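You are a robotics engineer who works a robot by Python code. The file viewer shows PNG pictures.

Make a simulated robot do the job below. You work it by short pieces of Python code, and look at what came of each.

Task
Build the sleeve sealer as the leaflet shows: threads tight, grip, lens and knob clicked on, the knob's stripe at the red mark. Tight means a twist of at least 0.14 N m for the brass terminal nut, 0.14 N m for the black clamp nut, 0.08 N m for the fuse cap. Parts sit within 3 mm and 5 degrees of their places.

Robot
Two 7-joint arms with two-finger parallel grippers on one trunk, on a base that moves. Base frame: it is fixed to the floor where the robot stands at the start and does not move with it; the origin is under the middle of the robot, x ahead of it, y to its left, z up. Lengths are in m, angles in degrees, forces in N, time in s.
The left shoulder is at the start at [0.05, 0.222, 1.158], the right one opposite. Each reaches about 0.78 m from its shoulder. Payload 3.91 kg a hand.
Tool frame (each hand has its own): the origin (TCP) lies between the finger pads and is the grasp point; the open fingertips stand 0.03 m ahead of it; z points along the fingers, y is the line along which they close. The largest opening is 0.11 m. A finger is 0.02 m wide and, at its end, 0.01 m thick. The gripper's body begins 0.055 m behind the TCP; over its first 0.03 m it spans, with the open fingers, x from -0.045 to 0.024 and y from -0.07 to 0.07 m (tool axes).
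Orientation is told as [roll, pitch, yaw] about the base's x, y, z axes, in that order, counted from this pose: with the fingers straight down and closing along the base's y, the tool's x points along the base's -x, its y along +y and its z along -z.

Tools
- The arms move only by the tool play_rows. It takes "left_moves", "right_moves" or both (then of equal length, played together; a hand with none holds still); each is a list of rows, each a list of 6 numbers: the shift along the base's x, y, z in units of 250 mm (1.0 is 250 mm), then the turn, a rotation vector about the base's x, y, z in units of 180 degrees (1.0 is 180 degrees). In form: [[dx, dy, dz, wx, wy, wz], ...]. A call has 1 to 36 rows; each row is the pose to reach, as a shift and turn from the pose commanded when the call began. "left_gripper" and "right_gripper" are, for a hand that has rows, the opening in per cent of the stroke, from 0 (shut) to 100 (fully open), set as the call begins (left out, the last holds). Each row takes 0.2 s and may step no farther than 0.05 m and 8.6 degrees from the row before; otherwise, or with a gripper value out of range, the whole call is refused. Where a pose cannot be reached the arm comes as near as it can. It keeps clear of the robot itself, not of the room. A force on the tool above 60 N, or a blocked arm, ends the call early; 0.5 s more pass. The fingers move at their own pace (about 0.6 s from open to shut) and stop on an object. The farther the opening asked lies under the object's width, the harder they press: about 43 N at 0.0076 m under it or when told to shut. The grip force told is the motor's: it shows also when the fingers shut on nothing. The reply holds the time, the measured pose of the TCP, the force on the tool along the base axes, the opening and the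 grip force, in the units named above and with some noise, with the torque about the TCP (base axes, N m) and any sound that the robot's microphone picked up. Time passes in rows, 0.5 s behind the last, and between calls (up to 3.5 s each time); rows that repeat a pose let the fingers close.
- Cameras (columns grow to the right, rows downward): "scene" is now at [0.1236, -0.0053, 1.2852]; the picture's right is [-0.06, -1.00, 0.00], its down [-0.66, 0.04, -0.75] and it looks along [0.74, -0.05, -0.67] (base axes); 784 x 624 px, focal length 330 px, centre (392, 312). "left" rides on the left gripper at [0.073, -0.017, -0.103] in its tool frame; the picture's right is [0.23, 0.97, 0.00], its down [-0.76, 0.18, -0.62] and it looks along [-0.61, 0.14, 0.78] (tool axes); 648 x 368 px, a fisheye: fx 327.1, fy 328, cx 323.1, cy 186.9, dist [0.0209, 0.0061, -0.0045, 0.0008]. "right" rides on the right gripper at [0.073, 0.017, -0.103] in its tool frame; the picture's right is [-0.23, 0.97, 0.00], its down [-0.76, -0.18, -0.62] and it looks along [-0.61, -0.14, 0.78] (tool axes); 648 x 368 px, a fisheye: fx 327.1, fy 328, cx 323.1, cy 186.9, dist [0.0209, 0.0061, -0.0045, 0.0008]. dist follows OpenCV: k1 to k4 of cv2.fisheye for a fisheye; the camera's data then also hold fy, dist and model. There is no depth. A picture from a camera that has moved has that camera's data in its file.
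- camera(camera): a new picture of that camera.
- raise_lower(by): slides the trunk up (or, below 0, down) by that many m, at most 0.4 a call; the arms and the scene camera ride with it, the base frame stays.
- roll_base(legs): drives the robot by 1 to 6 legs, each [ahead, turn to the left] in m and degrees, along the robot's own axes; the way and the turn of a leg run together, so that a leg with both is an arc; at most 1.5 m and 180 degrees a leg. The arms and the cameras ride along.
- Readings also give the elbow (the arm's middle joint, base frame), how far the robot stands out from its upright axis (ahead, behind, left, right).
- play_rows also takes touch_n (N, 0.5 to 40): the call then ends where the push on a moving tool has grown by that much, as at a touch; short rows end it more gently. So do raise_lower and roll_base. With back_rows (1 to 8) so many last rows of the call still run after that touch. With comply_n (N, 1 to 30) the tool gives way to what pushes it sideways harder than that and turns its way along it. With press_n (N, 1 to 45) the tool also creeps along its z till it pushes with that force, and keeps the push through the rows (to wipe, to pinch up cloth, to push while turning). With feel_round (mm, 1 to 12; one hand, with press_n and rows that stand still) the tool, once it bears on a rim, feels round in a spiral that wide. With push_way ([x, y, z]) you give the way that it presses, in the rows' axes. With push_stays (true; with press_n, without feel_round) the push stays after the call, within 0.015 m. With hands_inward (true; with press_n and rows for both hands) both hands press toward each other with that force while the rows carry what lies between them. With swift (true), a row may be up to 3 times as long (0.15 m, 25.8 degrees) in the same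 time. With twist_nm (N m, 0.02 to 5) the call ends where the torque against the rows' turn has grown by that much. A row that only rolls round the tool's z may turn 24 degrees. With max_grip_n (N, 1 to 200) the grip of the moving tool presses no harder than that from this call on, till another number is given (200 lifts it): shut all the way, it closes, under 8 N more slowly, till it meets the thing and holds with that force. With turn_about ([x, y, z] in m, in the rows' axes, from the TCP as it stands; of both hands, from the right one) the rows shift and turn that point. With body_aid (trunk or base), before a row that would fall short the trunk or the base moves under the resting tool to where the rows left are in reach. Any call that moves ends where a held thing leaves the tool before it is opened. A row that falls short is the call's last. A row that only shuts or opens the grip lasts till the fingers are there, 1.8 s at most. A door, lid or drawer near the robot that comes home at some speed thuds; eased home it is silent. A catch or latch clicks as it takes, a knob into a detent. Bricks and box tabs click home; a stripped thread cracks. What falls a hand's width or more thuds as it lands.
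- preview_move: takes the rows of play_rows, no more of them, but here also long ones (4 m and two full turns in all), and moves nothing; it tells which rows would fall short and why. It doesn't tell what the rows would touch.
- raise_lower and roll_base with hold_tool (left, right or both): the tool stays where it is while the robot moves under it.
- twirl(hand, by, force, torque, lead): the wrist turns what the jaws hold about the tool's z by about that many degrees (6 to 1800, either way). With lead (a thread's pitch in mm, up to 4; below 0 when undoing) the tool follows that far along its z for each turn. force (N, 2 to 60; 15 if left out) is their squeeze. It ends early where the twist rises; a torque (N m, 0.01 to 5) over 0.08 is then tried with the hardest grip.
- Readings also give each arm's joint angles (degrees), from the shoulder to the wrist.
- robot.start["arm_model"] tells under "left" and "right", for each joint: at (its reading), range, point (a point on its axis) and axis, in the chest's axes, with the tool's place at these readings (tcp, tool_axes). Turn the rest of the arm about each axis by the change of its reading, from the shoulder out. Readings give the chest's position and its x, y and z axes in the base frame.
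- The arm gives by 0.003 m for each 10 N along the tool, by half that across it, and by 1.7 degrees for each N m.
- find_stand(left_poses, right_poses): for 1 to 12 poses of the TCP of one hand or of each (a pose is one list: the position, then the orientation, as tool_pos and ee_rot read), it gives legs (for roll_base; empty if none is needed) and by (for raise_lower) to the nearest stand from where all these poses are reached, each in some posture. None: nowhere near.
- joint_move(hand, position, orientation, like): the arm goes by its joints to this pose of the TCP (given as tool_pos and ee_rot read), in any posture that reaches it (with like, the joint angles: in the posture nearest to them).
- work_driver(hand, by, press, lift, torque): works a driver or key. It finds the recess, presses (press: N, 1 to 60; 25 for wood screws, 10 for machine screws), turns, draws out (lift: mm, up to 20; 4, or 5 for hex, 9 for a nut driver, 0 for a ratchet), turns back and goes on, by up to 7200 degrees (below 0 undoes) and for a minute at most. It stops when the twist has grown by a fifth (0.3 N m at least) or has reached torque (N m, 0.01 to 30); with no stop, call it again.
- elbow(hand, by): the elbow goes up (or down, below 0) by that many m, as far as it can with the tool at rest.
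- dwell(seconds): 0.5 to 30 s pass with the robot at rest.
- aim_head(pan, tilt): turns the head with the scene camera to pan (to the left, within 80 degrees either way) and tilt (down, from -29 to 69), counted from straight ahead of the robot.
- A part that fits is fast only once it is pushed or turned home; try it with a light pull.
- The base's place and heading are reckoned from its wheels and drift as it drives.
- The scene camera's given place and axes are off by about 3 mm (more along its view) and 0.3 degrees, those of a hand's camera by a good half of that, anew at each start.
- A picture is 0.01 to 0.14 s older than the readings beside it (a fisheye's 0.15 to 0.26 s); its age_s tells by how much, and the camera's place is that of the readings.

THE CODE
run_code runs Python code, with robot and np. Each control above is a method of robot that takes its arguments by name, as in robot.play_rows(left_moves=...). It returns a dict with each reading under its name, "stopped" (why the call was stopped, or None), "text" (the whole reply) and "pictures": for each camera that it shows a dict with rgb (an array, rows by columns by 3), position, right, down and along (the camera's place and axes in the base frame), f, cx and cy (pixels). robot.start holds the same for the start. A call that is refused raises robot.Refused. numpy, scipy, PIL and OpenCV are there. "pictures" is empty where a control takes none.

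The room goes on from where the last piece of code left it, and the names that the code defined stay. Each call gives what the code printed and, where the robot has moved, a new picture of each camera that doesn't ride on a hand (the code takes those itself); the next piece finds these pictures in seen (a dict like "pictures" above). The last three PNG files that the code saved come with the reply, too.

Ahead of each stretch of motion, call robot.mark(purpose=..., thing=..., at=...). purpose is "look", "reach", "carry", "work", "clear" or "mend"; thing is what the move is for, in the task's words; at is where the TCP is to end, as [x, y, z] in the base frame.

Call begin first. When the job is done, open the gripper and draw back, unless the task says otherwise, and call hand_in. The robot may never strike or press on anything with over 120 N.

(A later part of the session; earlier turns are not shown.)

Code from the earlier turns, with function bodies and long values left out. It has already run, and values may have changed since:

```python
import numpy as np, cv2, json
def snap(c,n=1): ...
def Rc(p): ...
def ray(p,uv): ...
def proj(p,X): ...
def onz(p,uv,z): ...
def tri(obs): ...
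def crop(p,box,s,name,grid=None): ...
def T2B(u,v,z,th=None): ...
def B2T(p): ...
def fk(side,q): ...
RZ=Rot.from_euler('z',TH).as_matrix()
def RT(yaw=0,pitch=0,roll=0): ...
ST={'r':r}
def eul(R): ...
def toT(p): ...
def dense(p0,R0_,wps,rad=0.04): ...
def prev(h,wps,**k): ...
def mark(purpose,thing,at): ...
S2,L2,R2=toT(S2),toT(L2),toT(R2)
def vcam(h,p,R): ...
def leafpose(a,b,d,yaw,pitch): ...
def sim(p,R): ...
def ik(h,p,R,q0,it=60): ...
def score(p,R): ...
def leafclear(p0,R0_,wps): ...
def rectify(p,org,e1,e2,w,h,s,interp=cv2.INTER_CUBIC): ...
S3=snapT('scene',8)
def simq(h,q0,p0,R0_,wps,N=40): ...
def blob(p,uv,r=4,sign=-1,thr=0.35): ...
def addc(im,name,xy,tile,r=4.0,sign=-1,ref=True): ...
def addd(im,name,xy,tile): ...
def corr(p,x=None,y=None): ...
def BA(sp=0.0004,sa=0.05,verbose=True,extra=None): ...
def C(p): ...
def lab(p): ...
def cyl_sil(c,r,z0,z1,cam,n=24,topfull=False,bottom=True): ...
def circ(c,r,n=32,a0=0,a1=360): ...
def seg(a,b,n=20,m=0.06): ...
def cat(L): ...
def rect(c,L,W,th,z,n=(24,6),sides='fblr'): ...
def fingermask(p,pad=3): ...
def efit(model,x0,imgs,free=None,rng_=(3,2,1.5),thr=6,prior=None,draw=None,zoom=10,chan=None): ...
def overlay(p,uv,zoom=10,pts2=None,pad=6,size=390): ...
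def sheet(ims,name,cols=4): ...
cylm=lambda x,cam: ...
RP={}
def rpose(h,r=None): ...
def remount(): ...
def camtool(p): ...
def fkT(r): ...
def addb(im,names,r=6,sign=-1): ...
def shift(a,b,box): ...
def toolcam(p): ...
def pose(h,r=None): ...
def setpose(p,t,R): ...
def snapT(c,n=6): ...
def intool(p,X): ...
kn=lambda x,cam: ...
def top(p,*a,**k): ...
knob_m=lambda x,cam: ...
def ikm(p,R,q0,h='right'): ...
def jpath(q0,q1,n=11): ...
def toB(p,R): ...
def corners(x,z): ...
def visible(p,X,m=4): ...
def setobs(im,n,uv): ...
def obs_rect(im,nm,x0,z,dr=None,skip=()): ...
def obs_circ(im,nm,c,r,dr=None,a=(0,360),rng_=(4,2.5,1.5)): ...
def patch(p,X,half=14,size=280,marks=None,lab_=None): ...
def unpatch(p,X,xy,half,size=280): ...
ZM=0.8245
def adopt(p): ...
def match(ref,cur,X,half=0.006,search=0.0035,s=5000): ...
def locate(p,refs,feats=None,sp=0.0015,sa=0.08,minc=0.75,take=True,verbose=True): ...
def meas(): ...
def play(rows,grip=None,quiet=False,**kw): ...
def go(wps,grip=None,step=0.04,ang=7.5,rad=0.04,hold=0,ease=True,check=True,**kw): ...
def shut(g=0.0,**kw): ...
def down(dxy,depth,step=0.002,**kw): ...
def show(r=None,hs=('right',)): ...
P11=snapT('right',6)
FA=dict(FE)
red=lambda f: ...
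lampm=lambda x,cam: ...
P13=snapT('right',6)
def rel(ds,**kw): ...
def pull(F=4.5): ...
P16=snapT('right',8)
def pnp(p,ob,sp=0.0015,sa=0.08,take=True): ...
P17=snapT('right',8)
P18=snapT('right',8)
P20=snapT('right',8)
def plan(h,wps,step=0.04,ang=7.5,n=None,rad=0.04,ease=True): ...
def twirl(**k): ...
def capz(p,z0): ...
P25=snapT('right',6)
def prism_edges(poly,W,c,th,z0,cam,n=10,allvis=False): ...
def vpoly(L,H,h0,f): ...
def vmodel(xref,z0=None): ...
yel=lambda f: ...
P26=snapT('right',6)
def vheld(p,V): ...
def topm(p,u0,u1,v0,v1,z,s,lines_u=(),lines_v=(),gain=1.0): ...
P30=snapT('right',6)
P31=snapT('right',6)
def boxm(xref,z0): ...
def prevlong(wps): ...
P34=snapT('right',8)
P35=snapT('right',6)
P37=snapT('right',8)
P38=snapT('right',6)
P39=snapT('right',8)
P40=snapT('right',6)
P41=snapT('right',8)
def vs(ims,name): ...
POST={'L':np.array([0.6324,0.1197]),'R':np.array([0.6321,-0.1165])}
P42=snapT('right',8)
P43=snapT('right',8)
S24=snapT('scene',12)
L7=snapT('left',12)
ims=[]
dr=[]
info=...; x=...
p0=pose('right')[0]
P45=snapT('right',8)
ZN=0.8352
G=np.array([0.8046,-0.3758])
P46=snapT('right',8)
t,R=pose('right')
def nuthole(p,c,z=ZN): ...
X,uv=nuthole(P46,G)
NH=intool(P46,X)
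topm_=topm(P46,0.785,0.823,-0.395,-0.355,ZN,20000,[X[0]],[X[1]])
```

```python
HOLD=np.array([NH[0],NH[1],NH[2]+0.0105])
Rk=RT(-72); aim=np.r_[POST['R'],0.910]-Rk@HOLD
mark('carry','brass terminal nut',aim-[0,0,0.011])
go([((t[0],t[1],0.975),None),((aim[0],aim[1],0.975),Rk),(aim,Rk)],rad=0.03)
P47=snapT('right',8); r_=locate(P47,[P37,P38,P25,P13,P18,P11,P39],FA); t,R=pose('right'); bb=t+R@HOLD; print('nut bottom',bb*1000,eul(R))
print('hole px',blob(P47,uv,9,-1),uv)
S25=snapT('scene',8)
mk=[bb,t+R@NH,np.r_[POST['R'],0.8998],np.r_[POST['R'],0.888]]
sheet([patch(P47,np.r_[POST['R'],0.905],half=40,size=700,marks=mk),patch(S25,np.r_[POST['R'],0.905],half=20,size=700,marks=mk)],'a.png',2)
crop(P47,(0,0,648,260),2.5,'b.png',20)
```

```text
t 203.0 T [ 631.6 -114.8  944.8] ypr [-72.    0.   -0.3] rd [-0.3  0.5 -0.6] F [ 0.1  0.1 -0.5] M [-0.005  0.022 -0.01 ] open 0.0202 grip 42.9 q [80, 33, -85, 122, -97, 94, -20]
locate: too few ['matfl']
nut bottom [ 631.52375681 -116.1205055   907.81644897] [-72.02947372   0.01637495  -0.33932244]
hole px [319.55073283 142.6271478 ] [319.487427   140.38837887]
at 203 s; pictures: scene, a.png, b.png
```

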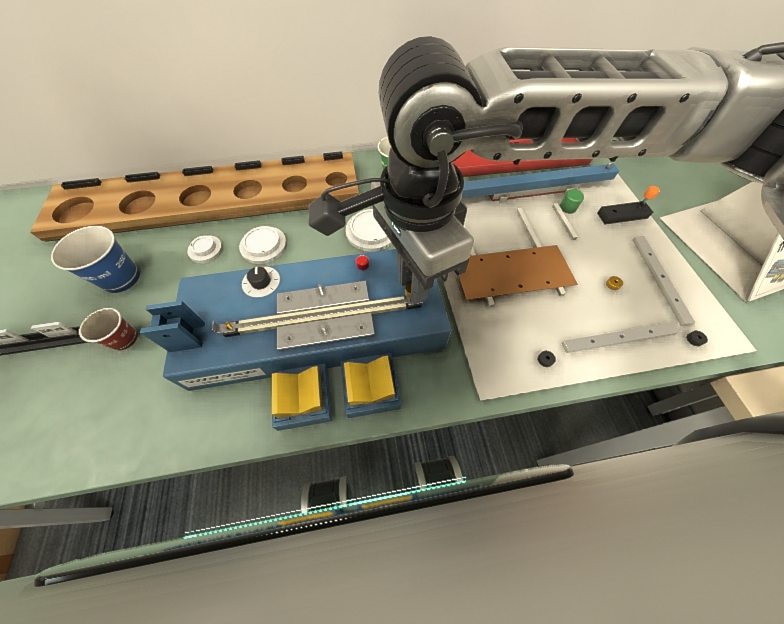

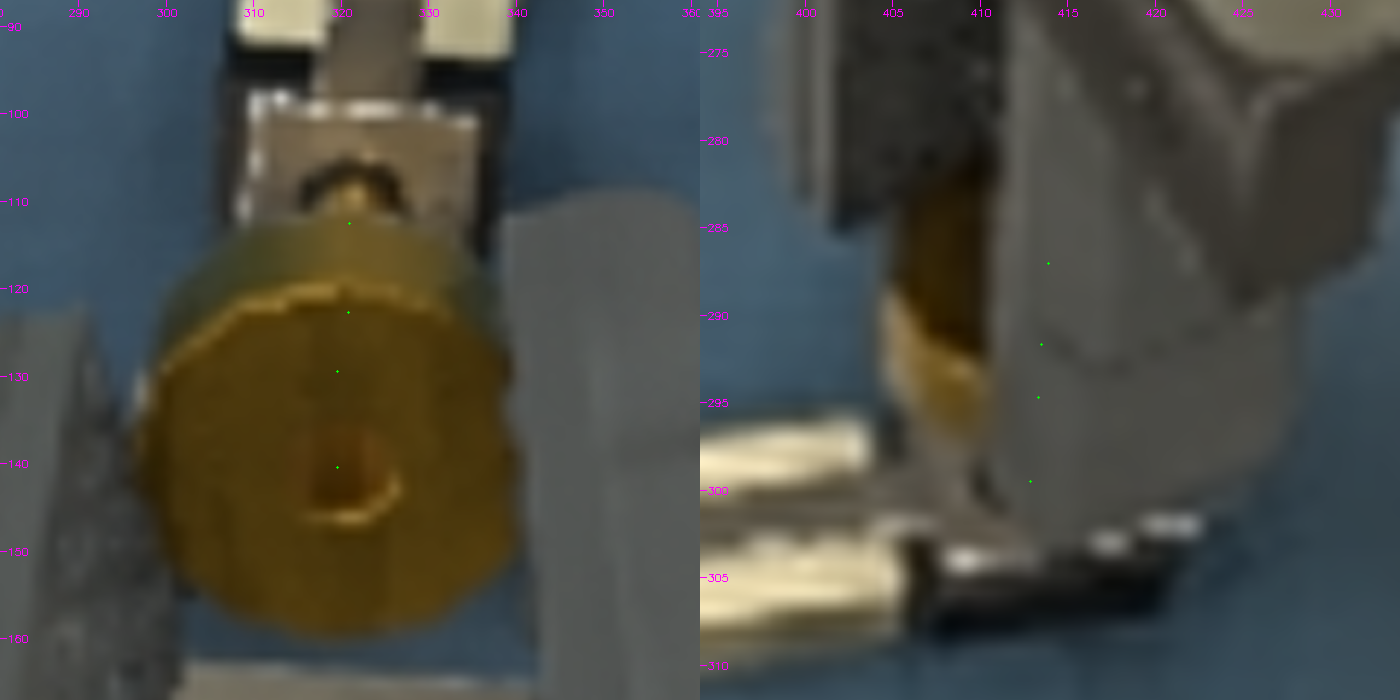

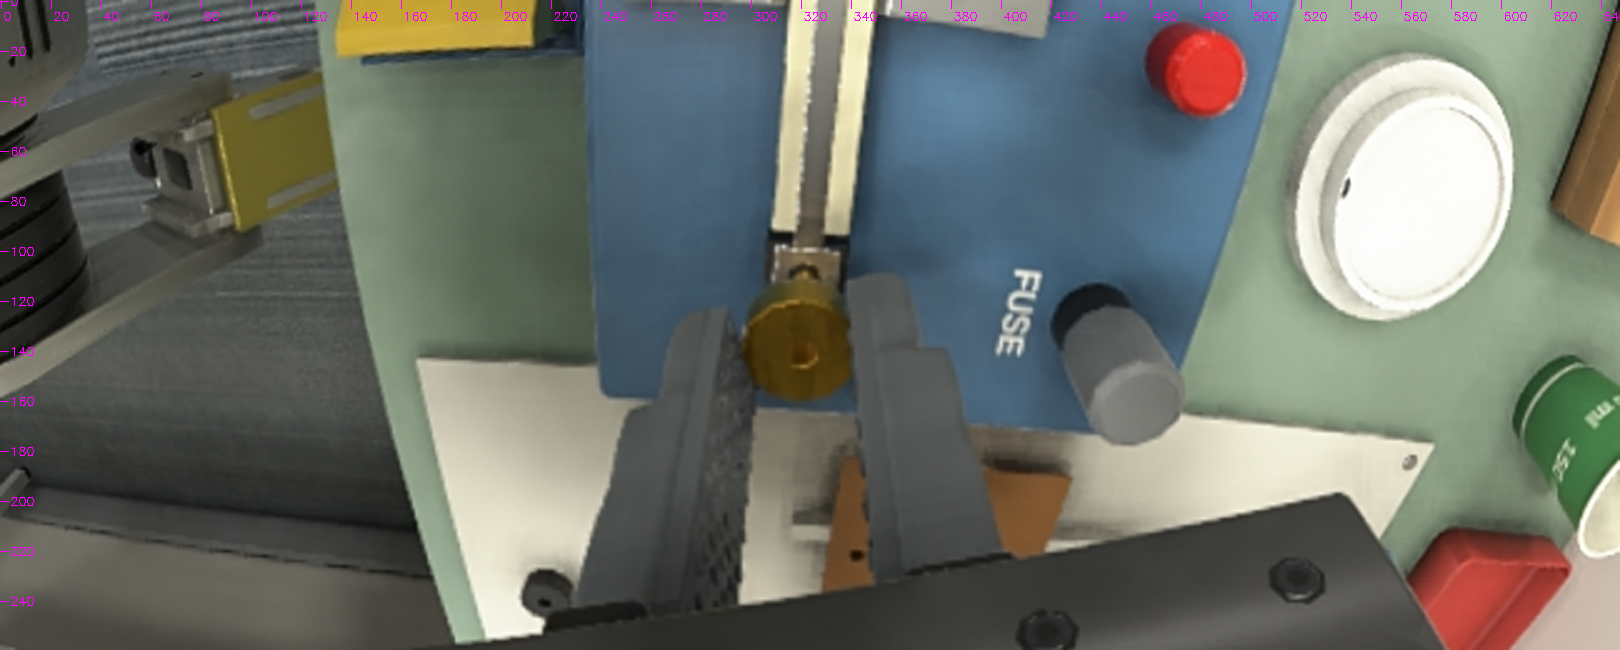

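```python
import inspect
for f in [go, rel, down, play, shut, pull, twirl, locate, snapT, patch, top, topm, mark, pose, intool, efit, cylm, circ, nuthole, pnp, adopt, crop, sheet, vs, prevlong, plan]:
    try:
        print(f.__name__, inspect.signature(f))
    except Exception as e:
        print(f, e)
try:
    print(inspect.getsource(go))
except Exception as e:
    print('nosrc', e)
print(pose('right'))
print(POST, NH, HOLD)
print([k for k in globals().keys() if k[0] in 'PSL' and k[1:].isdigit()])
```

```text
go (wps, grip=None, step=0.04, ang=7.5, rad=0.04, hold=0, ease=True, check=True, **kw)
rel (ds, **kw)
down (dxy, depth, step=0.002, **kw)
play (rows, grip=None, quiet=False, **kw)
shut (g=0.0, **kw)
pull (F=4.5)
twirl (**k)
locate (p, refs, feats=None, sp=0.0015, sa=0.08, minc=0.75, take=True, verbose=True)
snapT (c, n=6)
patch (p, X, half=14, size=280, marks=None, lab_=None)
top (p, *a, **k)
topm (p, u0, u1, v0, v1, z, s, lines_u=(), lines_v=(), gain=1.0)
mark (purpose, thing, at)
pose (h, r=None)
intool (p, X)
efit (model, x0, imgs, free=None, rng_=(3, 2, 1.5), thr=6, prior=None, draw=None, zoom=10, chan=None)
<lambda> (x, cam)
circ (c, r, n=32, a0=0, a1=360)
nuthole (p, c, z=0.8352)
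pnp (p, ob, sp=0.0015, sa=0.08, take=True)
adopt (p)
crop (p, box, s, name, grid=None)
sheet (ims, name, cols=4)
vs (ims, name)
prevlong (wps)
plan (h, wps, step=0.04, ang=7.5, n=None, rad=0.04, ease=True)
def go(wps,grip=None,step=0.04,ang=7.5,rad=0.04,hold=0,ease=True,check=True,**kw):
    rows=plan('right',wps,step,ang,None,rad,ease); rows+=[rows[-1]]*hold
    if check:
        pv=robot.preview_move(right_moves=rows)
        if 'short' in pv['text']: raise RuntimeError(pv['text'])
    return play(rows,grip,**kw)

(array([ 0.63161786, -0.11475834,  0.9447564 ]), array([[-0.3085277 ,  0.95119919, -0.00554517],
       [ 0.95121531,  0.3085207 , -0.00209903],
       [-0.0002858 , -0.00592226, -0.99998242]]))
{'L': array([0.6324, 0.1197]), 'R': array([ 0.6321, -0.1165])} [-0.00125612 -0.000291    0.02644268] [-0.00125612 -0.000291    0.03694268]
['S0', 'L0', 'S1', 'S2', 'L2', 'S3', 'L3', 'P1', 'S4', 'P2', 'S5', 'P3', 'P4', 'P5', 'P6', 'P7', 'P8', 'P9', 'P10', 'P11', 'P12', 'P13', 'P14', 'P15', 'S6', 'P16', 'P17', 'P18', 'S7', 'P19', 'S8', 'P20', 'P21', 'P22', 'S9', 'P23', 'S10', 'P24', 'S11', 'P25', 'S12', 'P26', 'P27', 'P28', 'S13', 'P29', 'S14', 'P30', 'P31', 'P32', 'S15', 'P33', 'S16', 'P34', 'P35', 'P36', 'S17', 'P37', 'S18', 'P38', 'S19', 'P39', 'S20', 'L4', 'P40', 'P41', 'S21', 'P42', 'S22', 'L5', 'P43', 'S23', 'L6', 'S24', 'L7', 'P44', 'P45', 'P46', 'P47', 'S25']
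at 203 s; pictures: none, as the robot has not moved
```

```python
P48=snapT('right')
from PIL import Image
Image.fromarray(P48['rgb']).resize((1296,736),Image.LANCZOS).save('a.png')
```

```text
at 203 s; pictures: a.png
```

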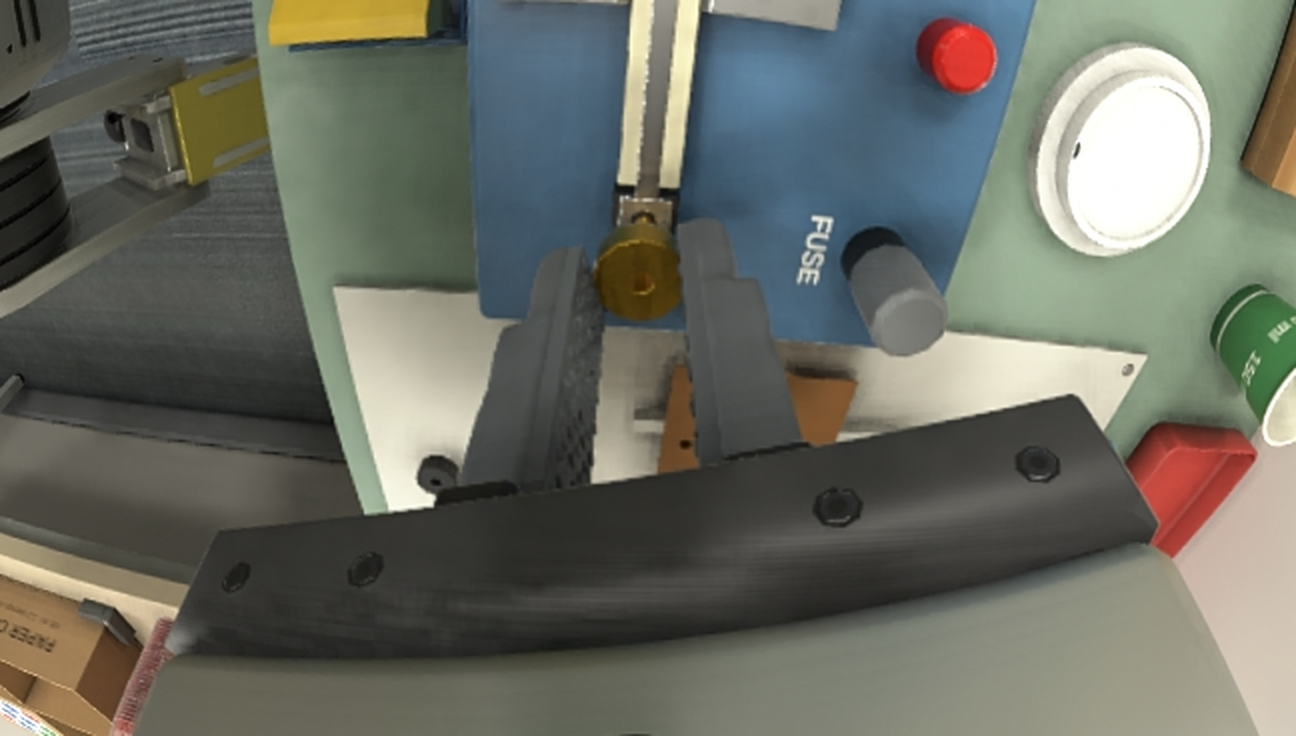

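```python
for k,X in [('fusetxt',FA['fusetxt']),('lamp',FA['lamp']),('rBfr',FA['rBfr']),('rBbr',FA['rBbr']),('rFfr',FA['rFfr']),('rFbr',FA['rFbr']),('deckfr',FA['deckfr'])]:
    print(k,[ (None if m is None else (round(m[0],2),np.round(m[1]-proj(C(P48),np.array(X)),1))) for m in [match(r_,P48,X) for r_ in (P37,P38,P42,P43)]], proj(C(P48),np.array(X)).round(1))
t,R=pose('right'); nb=t+R@HOLD; nt=t+R@NH
print(nb*1000,nt*1000)
S26=snapT('scene')
po=POST['R']
ims=[patch(P48,[*po,0.895],30,600,marks=[[*po,0.888],[*po,0.8998],nb,nt]),patch(S26,[*po,0.905],30,600,marks=[[*po,0.888],[*po,0.8998],nb,nt])]
sheet(ims,'a.png',2)
```

```text
fusetxt [None, None, None, None] [406.2 125.7]
lamp [(np.float32(0.56), array([ 0.5, -2.3])), (np.float32(0.5), array([-0.1, -2.2])), (np.float32(0.57), array([-0.1, -6.7])), None] [476.9  27. ]
rBfr [None, None, None, None] [353.3   6.1]
rBbr [None, None, None, None] [415.3  14.9]
rFfr [None, None, None, None] [244.9  -0.1]
rFbr [None, None, None, None] [308.8   2.1]
deckfr [None, None, None, None] [239.9 160.9]
[ 631.52375681 -116.1205055   907.81644897] [ 631.58198109 -116.09846568  918.31626441]
at 203 s; pictures: a.png
```

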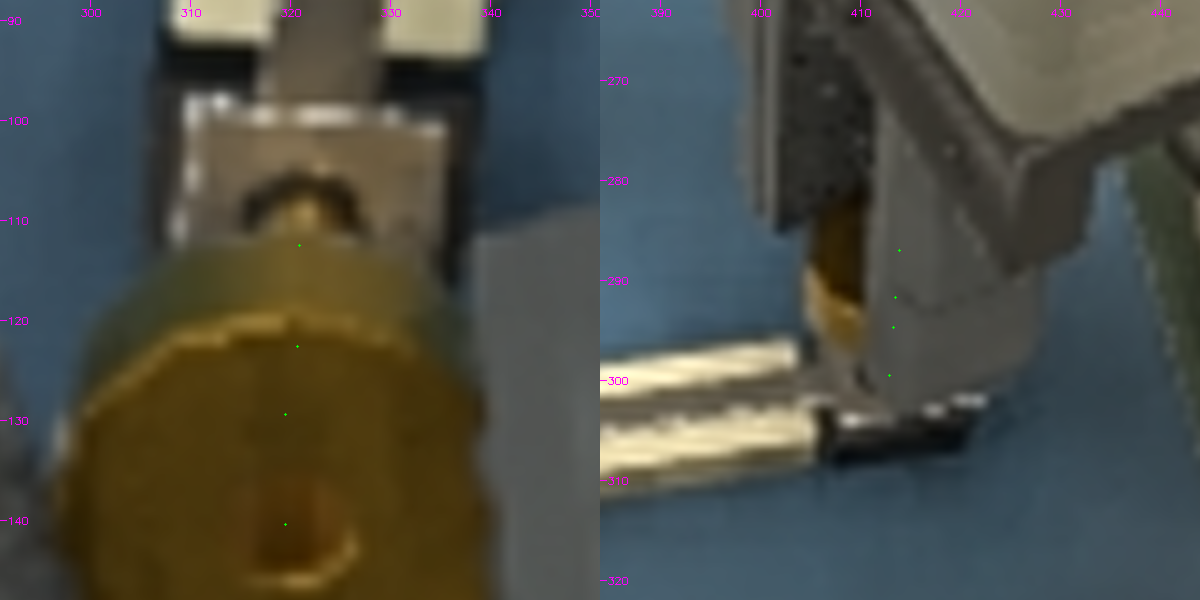

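```python
mark('carry','brass terminal nut',(0.6322,-0.1152,0.934))
r=rel([(0.0006,-0.0004,-0.003),(0.0006,-0.0004,-0.006)]+[(0.0006,-0.0004,-0.006-0.0012*i) for i in range(1,9)],touch_n=3)
P49=snapT('right'); t,R=pose('right'); print('nut bottom',(t+R@HOLD)*1000)
S27=snapT('scene')
nb=t+R@HOLD; nt=t+R@NH
sheet([patch(P49,[*po,0.895],30,600,marks=[[*po,0.888],[*po,0.8998],nb,nt]),patch(S27,[*po,0.905],30,600,marks=[[*po,0.888],[*po,0.8998],nb,nt])],'a.png',2)
```

```text
t 205.8 T [ 632.1 -116.6  930. ] ypr [-72.1   0.   -0.4] rd [ 0.1 -0.1 -0.4] F [0.6 0.2 0.4] M [-0.007 -0.029 -0.01 ] open 0.0202 grip 42.9 q [78, 33, -86, 121, -99, 93, -20]
STOPPED: stopped in row 10 (right hand): the force on the tool changed by as much as was asked; the commanded pose now lies on the row's line, as far along as the tool got
  > stopped in row 10 (right hand): the force on the tool changed by as much as was asked; the commanded pose now lies on the row's line, as far along as the tool got
nut bottom [ 631.94831695 -117.93219826  893.07901452]
at 206 s; pictures: scene, a.png
```

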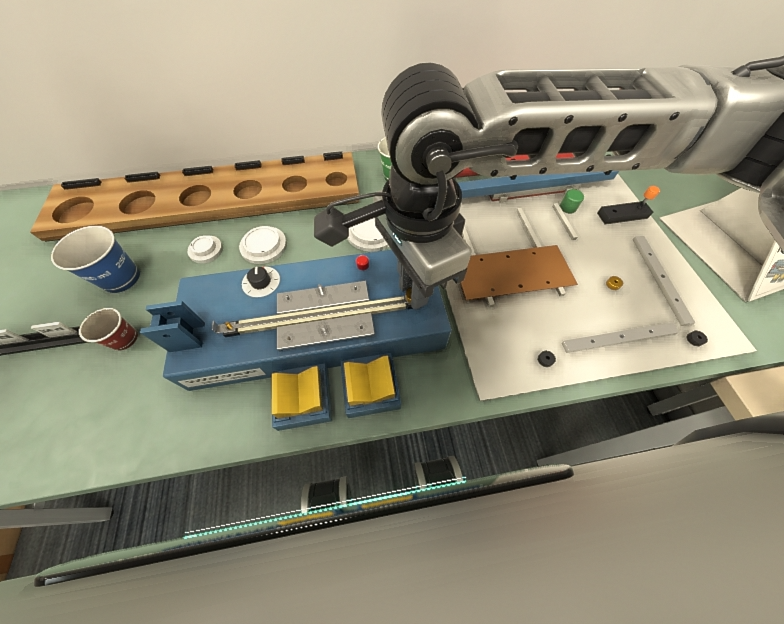

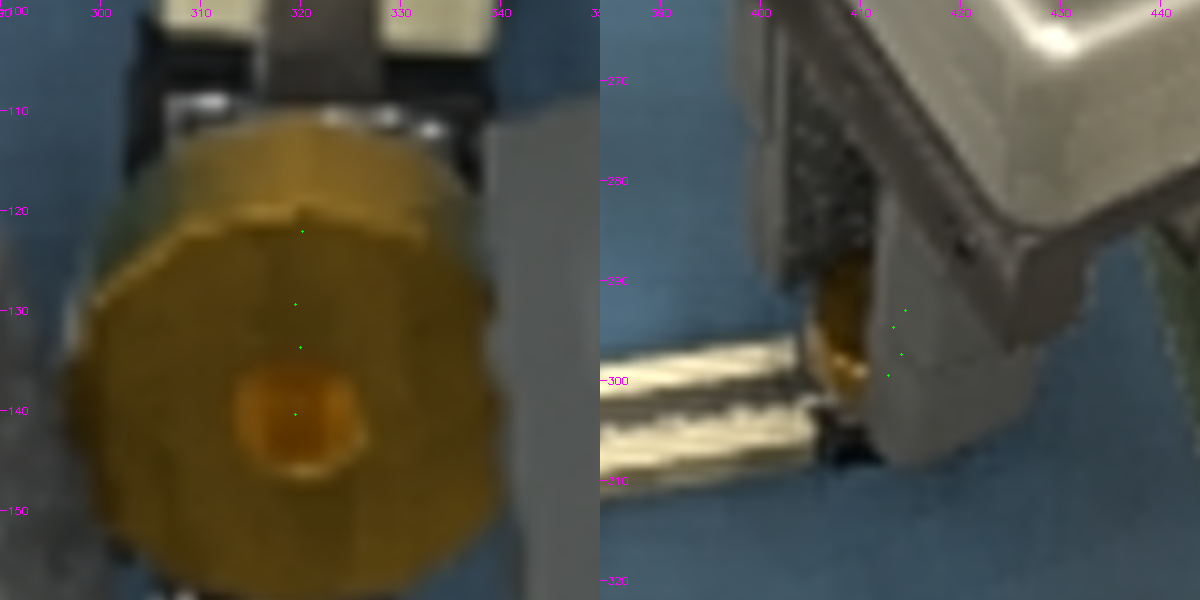

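```python
def offv(psi,x):
    "TCP minus nut axis (table u,v) when the nut lies at tool x"
    return -(RT(psi)@np.array([x,-0.00026,0]))[:2]
CS=dict(psi=-72.0,x=-0.00126,z=0.0)
def arc(pts,grip=None,still=0,quiet=True,**kw):
    "pts: list of (psi,x,z) about the nut's axis"
    o0=offv(CS['psi'],CS['x']); ds=[(0,0,0,0)]*still
    for ps,x,z in pts:
        d=offv(ps,x)-o0; ds.append((d[0],d[1],z-CS['z'],ps-CS['psi']))
    r=rel(ds,grip=grip,quiet=quiet,**kw)
    if r['stopped']:
        ps=eul(meas()[1])[0]; a=np.array([(CS['psi'],CS['x'],CS['z'])]+list(pts))
        while ps-a[:,0].mean()>180: ps-=360
        while ps-a[:,0].mean()<-180: ps+=360
        o=np.argsort(a[:,0]); CS.update(psi=ps,x=float(np.interp(ps,a[o,0],a[o,1])),z=float(np.interp(ps,a[o,0],a[o,2])))
    else: CS.update(psi=pts[-1][0],x=pts[-1][1],z=pts[-1][2])
    return r
def brief(tag):
    r=ST['r']; p,R=pose('right'); F=RZ.T@np.array(r.get('right_mean force',r['right_force'])); M=RZ.T@np.array(r['right_wrist_torque'])
    print(tag,'t',r['t'],'T',(p*1000).round(1),'yaw %.1f'%eul(meas()[1])[0],'F',F.round(1),'Mz %.3f'%M[2],'open',r['right_opening'],'grip',r['right_grasp_force'],'STOP '+r['stopped'][:90] if r['stopped'] else '',[l for l in r['text'].split('\n') if 'sound' in l.lower() or 'click' in l.lower() or 'crack' in l.lower()])
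mark('work','brass terminal nut',(0.6321,-0.1153,0.9295))
r=arc([(-72-33*k/5,-0.00126,-0.0004-0.0002*k/5) for k in range(1,6)],twist_nm=0.1); brief('turn')
P50=snapT('right')
if not r['stopped']:
    r=arc([(-100,-0.003,-0.0006),(-90,-0.0055,-0.002),(-75,-0.0065,-0.0045),(-58,-0.0065,-0.006),(-47,-0.0065,-0.006),(-45,-0.0065,-0.006)],grip=0.029,still=2,swift=True); brief('back')
P51=snapT('right')
sheet([patch(P50,[*po,0.9],50,600),patch(P51,[*po,0.9],50,600,marks=[[*po,0.9035]])],'a.png',2)
```

```text
turn t 207.2 T [ 632.8 -116.7  929.4] yaw -105.2 F [ 1.6 -0.1  2.7] Mz 0.020 open 0.0202 grip 42.8  []
back t 209.3 T [ 627.7 -113.1  924. ] yaw -44.8 F [-0.1 -0.2  0.2] Mz 0.040 open 0.0293 grip 0.0  []
at 209 s; pictures: scene, a.png
```

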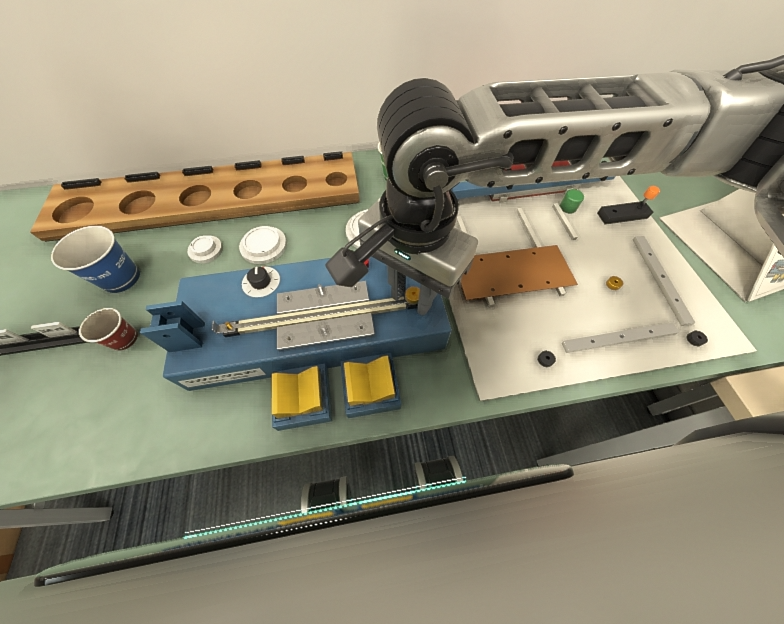

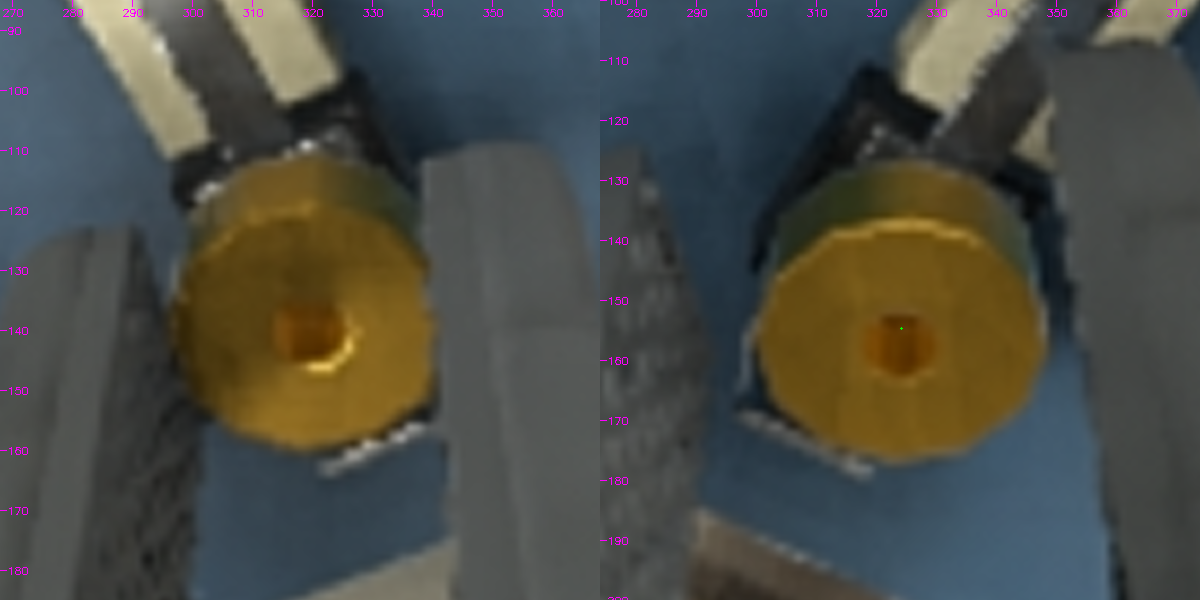

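```python
def nutfit(p,c0,r=0.0108,free=(0,1,2),draw=None,prior=None):
    def m(x,cam):
        a,ta=circ(x[:3],x[3],48); return a,ta
    x,info=efit(m,[*c0,r],[p],free=list(free),rng_=(4,2,1.5),draw=draw,prior=prior)
    return x,info
dr=[]
for p,c0 in ((P49,P49['tool'][0]+P49['tool'][1]@NH),(P50,P50['tool'][0]+P50['tool'][1]@NH),(P51,[*po,0.9033])):
    x,info=nutfit(p,c0,draw=dr); print((x*1000).round(2),info,(intool(p,x[:3])*1000).round(2))
    x,info=nutfit(p,c0,free=(0,1)); print('  ',(x*1000).round(2),info,(intool(p,x[:3])*1000).round(2))
h=min(d.shape[0] for d in dr); sheet([d[:h] for d in dr],'a.png',3)
```

```text
[ 632.09 -120.58  899.68   10.8 ] (23, 0.31) [-3.82 -1.02 30.35]
   [ 631.63 -118.26  903.58   10.8 ] (24, 0.41) [-1.48 -0.77 26.45]
[ 632.38 -119.26  901.42   10.8 ] (22, 0.27) [-2.6   0.48 27.98]
   [ 632.76 -118.46  902.96   10.8 ] (23, 0.37) [-1.73  0.62 26.44]
[ 632.18 -116.85  905.16   10.8 ] (45, 0.27) [-5.86  0.65 18.81]
   [ 632.83 -117.86  903.3    10.8 ] (43, 0.32) [-7.03  0.4  20.67]
at 209 s; pictures: a.png
```

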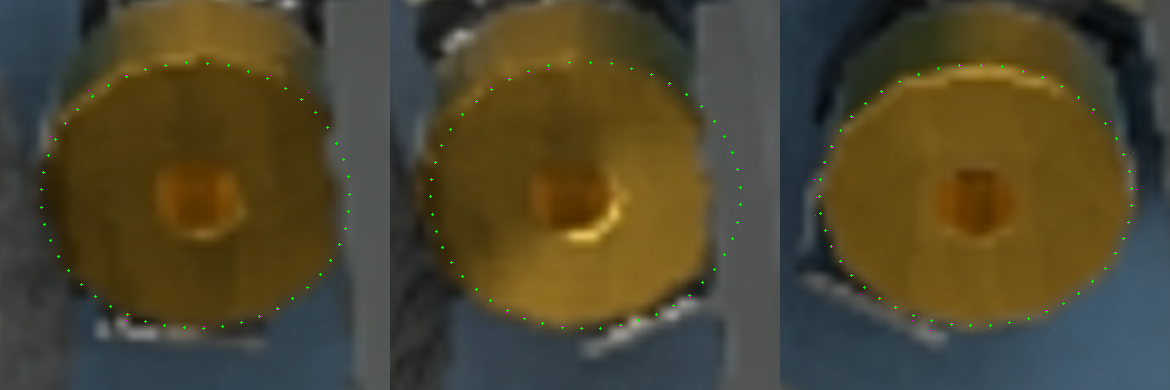

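```python
def arc(pts,grip=None,still=0,quiet=True,sh=(0,0),**kw):
    "pts: list of (psi,x,z) about the nut's axis; sh: shift of the axis"
    o0=offv(CS['psi'],CS['x'])-np.array(sh); ds=[(sh[0],sh[1],0,0)]*still
    for ps,x,z in pts:
        d=offv(ps,x)-o0; ds.append((d[0],d[1],z-CS['z'],ps-CS['psi']))
    r=rel(ds,grip=grip,quiet=quiet,**kw)
    if r['stopped']:
        ps=eul(meas()[1])[0]; a=np.array([(CS['psi'],CS['x'],CS['z'])]+list(pts))
        while ps-a[:,0].mean()>180: ps-=360
        while ps-a[:,0].mean()<-180: ps+=360
        o=np.argsort(a[:,0]); CS.update(psi=ps,x=float(np.interp(ps,a[o,0],a[o,1])),z=float(np.interp(ps,a[o,0],a[o,2])))
    else: CS.update(psi=pts[-1][0],x=pts[-1][1],z=pts[-1][2])
    return r
def fwd(p1=-135,n=6,g=0.0185,lead=0.002,tw=0.08,sh=(0,0),still=2):
    p0,x,z=CS['psi'],CS['x'],CS['z']
    r=arc([(p0+(p1-p0)*k/n,x,z-lead*(p0-p1)/360*k/n) for k in range(1,n+1)],grip=g,still=still,sh=sh,twist_nm=tw,**({'swift':True} if abs(p1-p0)/n>8.5 else {})); brief('fwd'); return r
def back(p1=-45,z=None,g=0.029,sh=(0,0)):
    p0,x=CS['psi'],CS['x']; z=CS['z'] if z is None else z; n=int(np.ceil(abs(p1-p0)/23))
    r=arc([(p0+(p1-p0)*k/n,x,z) for k in range(1,n+1)],grip=g,still=2,sh=sh,swift=True); brief('back'); return r
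mark('work','brass terminal nut',(0.6367,-0.112,0.9235))
r=fwd(sh=(0.0005,0)); P52=snapT('right')
if not r['stopped']:
    back(z=-0.006); P53=snapT('right')
    dr=[]
    for p in (P52,P53):
        x,info=nutfit(p,p['tool'][0]+p['tool'][1]@np.array([-0.0068,0,0.0208]),free=(0,1),draw=dr); print((intool(p,x[:3])*1000).round(2),info)
    sheet([patch(P52,[*po,0.9],50,600),patch(P53,[*po,0.9],50,600)],'a.png',2)
```

```text
fwd t 211.6 T [ 637.3 -113.2  923.4] yaw -135.4 F [0.7 0.3 2. ] Mz 0.020 open 0.0209 grip 10.8  []
back t 213.7 T [ 627.9 -112.8  924. ] yaw -44.9 F [ 0.  -0.4  0.3] Mz -0.010 open 0.0288 grip 0.0  []
[-7.44 -0.06 20.8 ] (22, 0.33)
[-7.71 -0.11 20.8 ] (45, 0.35)
at 214 s; pictures: scene, a.png
```

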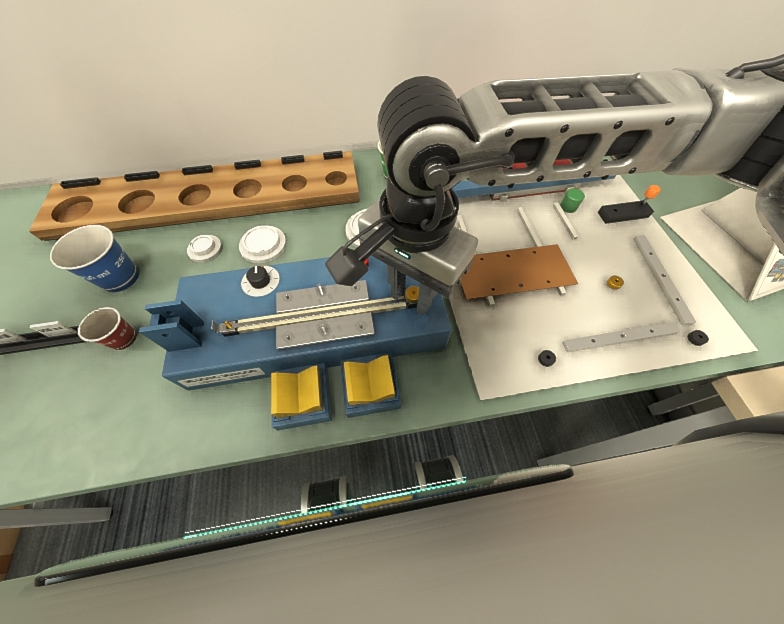

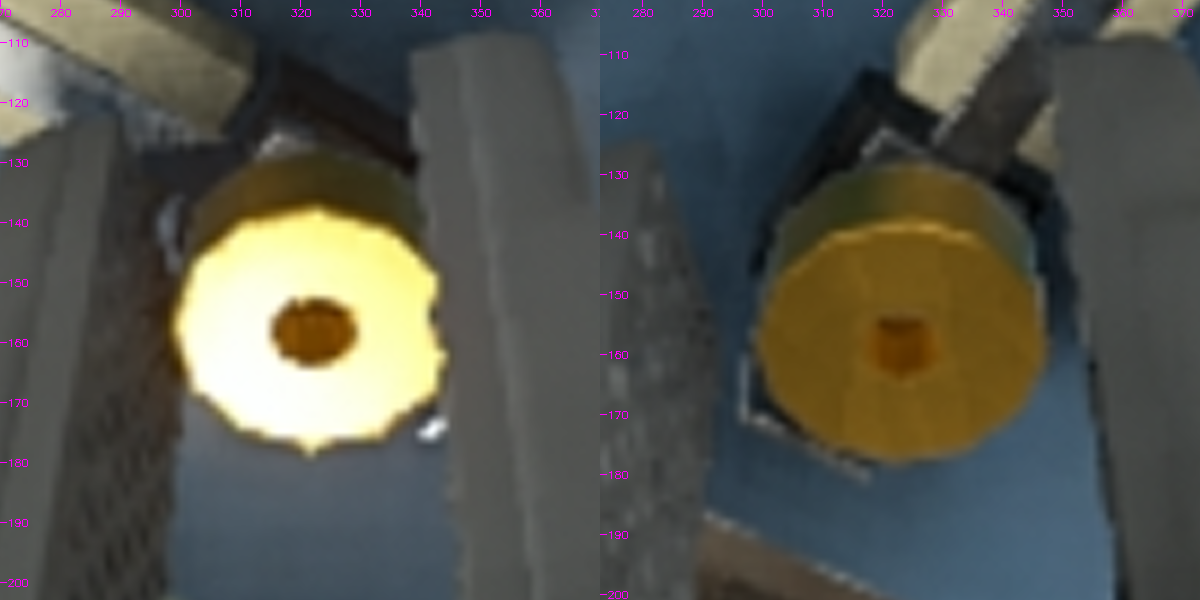

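```python
PS=[P51,P53]
for i in range(4):
    r=fwd()
    if r['stopped']: break
    back(z=-0.006); PS.append(snapT('right',3))
sheet([patch(p,[*po,0.9],45,400) for p in PS],'a.png',3)
print(CS)
```

```text
fwd t 216.7 T [ 637.  -113.3  923. ] yaw -135.1 F [3.7 3.2 1. ] Mz 0.040 open 0.0209 grip 12.7  []
back t 218.8 T [ 627.7 -113.   923.5] yaw -45.0 F [-0.2  0.6  0.2] Mz 0.020 open 0.0286 grip 0.0  []
fwd t 221.8 T [ 636.8 -113.3  923.1] yaw -134.9 F [1.3 2.  0.1] Mz 0.020 open 0.0209 grip 12.5  []
back t 223.7 T [ 627.6 -113.   923.6] yaw -44.9 F [-0.6  0.2 -0.1] Mz -0.010 open 0.0287 grip 0.1  []
fwd t 226.8 T [ 636.6 -113.3  923.3] yaw -135.0 F [-0.5  1.  -0.1] Mz 0.010 open 0.0207 grip 12.4  []
back t 228.4 T [ 627.3 -112.9  923.7] yaw -45.1 F [-0.  -0.5 -0.1] Mz -0.030 open 0.029 grip 0.0  []
fwd t 231.1 T [ 636.5 -113.2  923.2] yaw -135.0 F [ 1.5  1.6 -0.3] Mz 0.010 open 0.0206 grip 13.0  []
back t 233.0 T [ 627.2 -112.9  923.8] yaw -44.8 F [ 0.6  0.3 -0.9] Mz -0.020 open 0.0286 grip 0.1  []
{'psi': -45.0, 'x': -0.0065, 'z': -0.006}
at 233 s; pictures: scene, a.png
```

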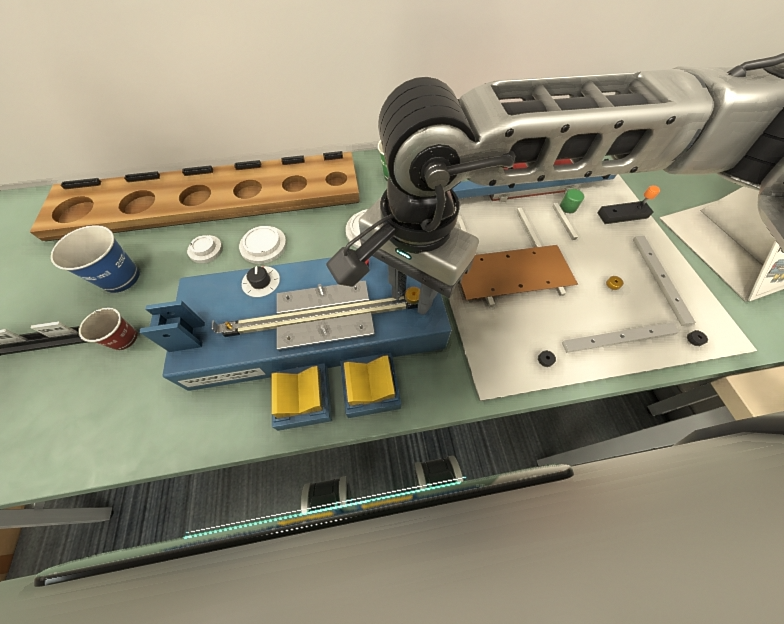

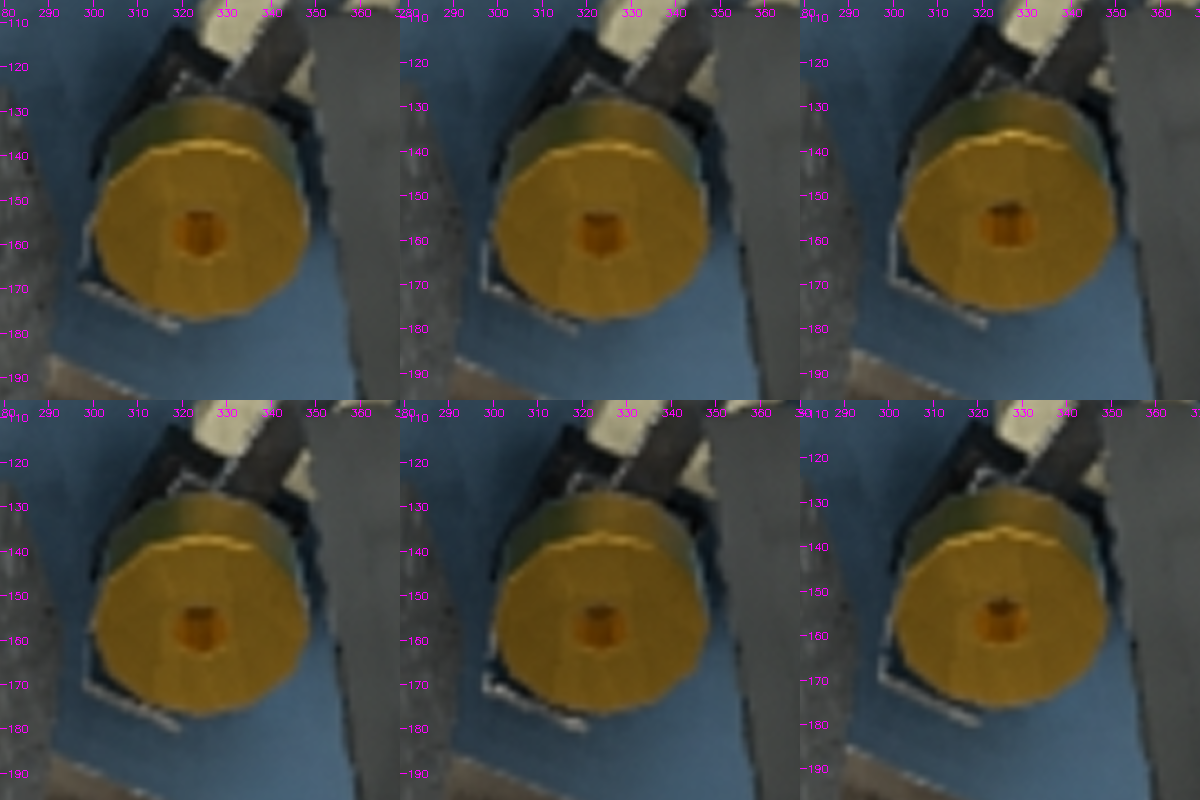

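```python
for i in range(6):
    r=fwd(sh=(0.0003,0.0002) if i==0 else (0,0))
    if r['stopped']: break
    back(z=-0.006); PS.append(snapT('right',3))
P54=snapT('right')
sheet([patch(p,[*po,0.9],45,400) for p in PS[5:]+[P54]],'a.png',4)
print(CS)
```

```text
fwd t 235.7 T [ 636.7 -113.1  923.3] yaw -135.4 F [-0.4  1.   0.3] Mz 0.000 open 0.0209 grip 12.5  []
back t 237.4 T [ 627.3 -112.7  923.8] yaw -44.9 F [ 0.1  0.4 -0.1] Mz 0.010 open 0.0289 grip 0.1  []
fwd t 240.2 T [ 636.5 -113.   923.3] yaw -135.2 F [1.4 1.5 0.1] Mz 0.030 open 0.0207 grip 12.5  []
back t 242.1 T [ 627.3 -112.8  923.9] yaw -45.1 F [-0.7 -0.2  0. ] Mz 0.030 open 0.0288 grip 0.0  []
fwd t 244.2 T [ 636.4 -113.2  923.4] yaw -135.3 F [-0.2  0.3  0.4] Mz -0.030 open 0.0208 grip 13.0  []
back t 246.0 T [ 627.2 -112.9  923.9] yaw -45.0 F [-0.5 -0.4 -0.7] Mz -0.010 open 0.0287 grip 0.1  []
fwd t 248.3 T [ 636.4 -113.2  923.5] yaw -135.4 F [-1.4  1.4 -0.2] Mz 0.010 open 0.021 grip 12.5  []
back t 250.0 T [ 627.1 -112.9  924. ] yaw -44.8 F [-0.1 -0.1 -1. ] Mz -0.010 open 0.029 grip 0.1  []
fwd t 252.3 T [ 636.3 -113.4  923.5] yaw -135.3 F [-1.7 -0.9  0.8] Mz 0.060 open 0.0209 grip 12.5  []
back t 254.4 T [ 627.2 -112.9  924.1] yaw -44.8 F [-0.6 -0.1  0.1] Mz -0.030 open 0.0288 grip 0.1  []
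fwd t 256.7 T [ 636.3 -113.2  923.6] yaw -135.4 F [ 1.  -0.1  2.8] Mz 0.010 open 0.0208 grip 12.9  []
back t 258.4 T [ 627.  -112.8  924.1] yaw -44.8 F [-0.2 -0.2  0.3] Mz -0.010 open 0.0291 grip 0.0  []
{'psi': -45.0, 'x': -0.0065, 'z': -0.006}
at 258 s; pictures: scene, a.png
```

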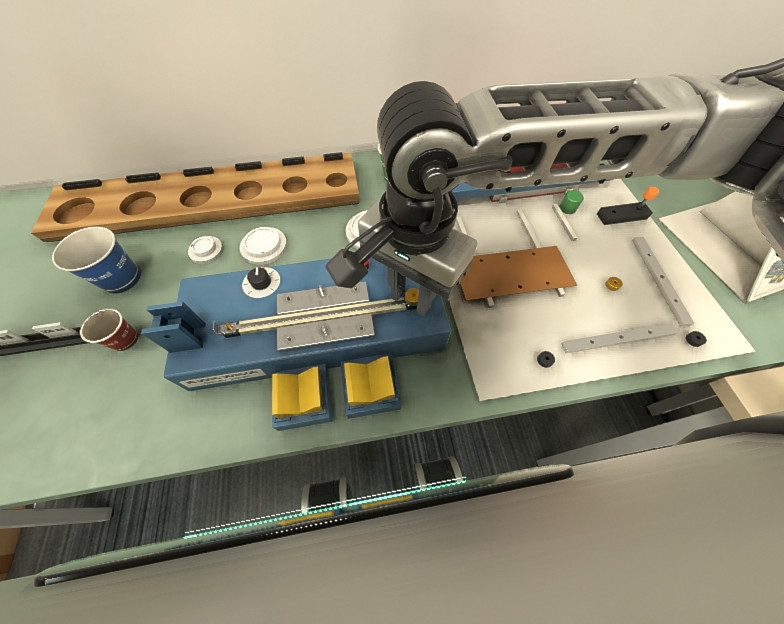

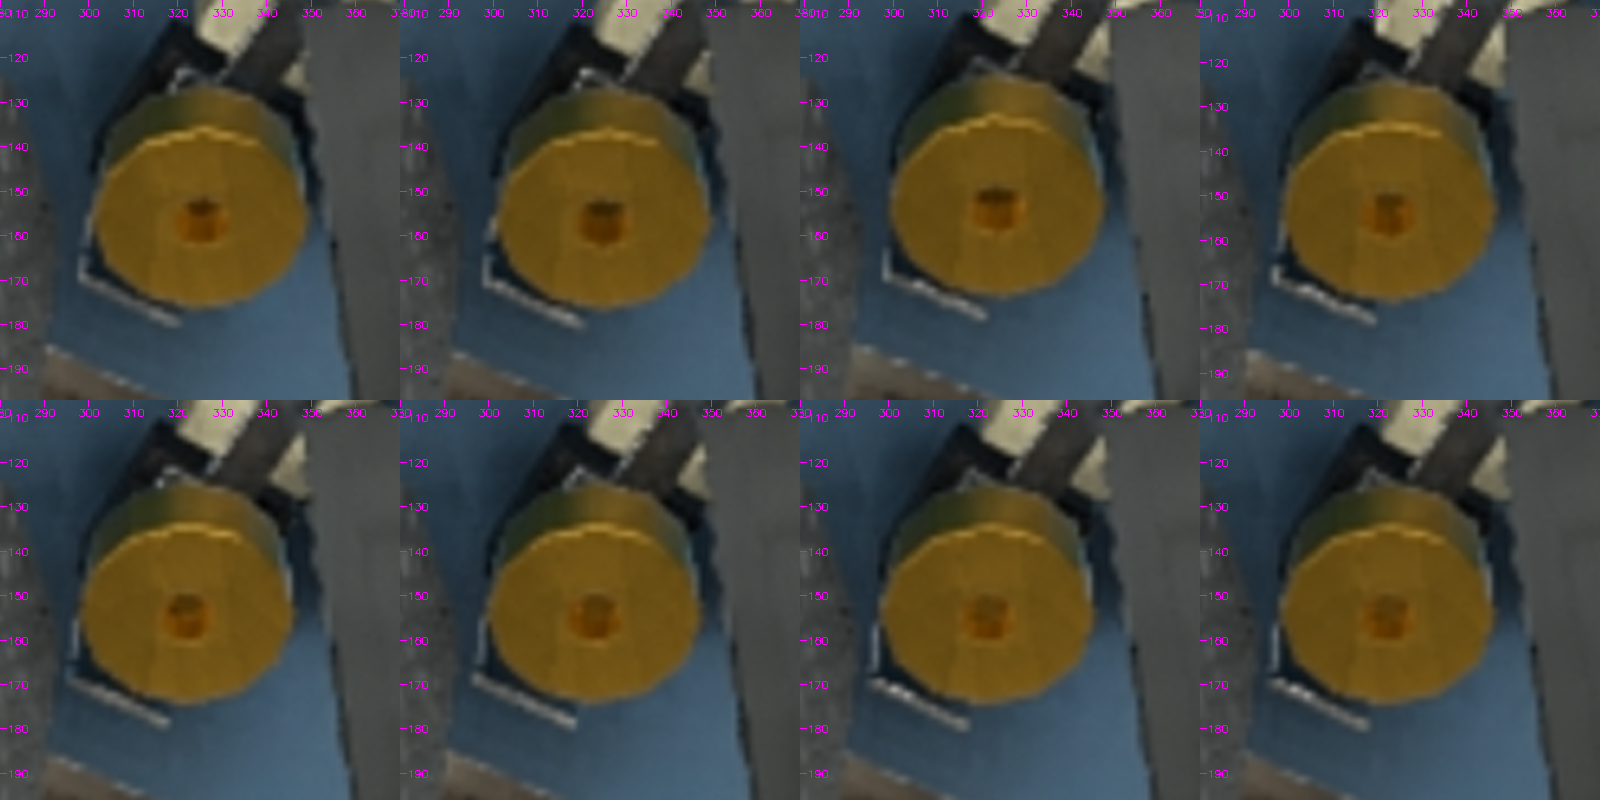

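```python
for i in range(6):
    r=fwd(lead=0.001)
    if r['stopped']: break
    back(z=-0.006); PS.append(snapT('right',3))
P54=snapT('right')
sheet([patch(p,[*po,0.9],45,400) for p in PS[11:]+[P54]],'a.png',4)
print(CS)
```

```text
fwd t 260.6 T [ 636.2 -113.   923.8] yaw -135.4 F [1.6 2.8 1.1] Mz 0.020 open 0.0203 grip 12.1  []
back t 262.5 T [ 627.  -112.6  924. ] yaw -45.0 F [-0.3 -0.   0.2] Mz 0.000 open 0.0288 grip 0.1  []
fwd t 264.8 T [ 636.2 -113.1  923.6] yaw -135.3 F [ 0.3  1.6 -0.8] Mz 0.010 open 0.0207 grip 12.3  []
back t 266.7 T [ 627.  -112.9  923.8] yaw -44.9 F [-0.5  0.2  0. ] Mz -0.010 open 0.0287 grip 0.2  []
fwd t 269.3 T [ 636.3 -113.1  923.5] yaw -135.1 F [-0.6  0.6 -2.4] Mz -0.020 open 0.0206 grip 13.1  []
back t 272.0 T [ 627.1 -112.8  923.7] yaw -45.3 F [-0.3 -0.   0.5] Mz 0.010 open 0.0287 grip 0.1  []
fwd t 274.3 T [ 636.3 -113.   923.7] yaw -135.2 F [ 1.7 -1.  -0.7] Mz 0.030 open 0.0207 grip 12.9  []
back t 276.0 T [ 627.1 -112.6  924. ] yaw -45.0 F [ 0.3 -0.6  0.1] Mz 0.010 open 0.0287 grip 0.1  []
fwd t 278.1 T [ 633.4 -111.2  923.1] yaw -102.9 F [ 1.6 -1.1 -0.4] Mz -0.080 open 0.0209 grip 13.0 STOP stopped in row 8 (right hand): the torque grew by the amount asked; the commanded pose is  []
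{'psi': np.float64(-102.94224097271113), 'x': -0.0065, 'z': -0.006160950669368642}
at 278 s; pictures: scene, a.png
```

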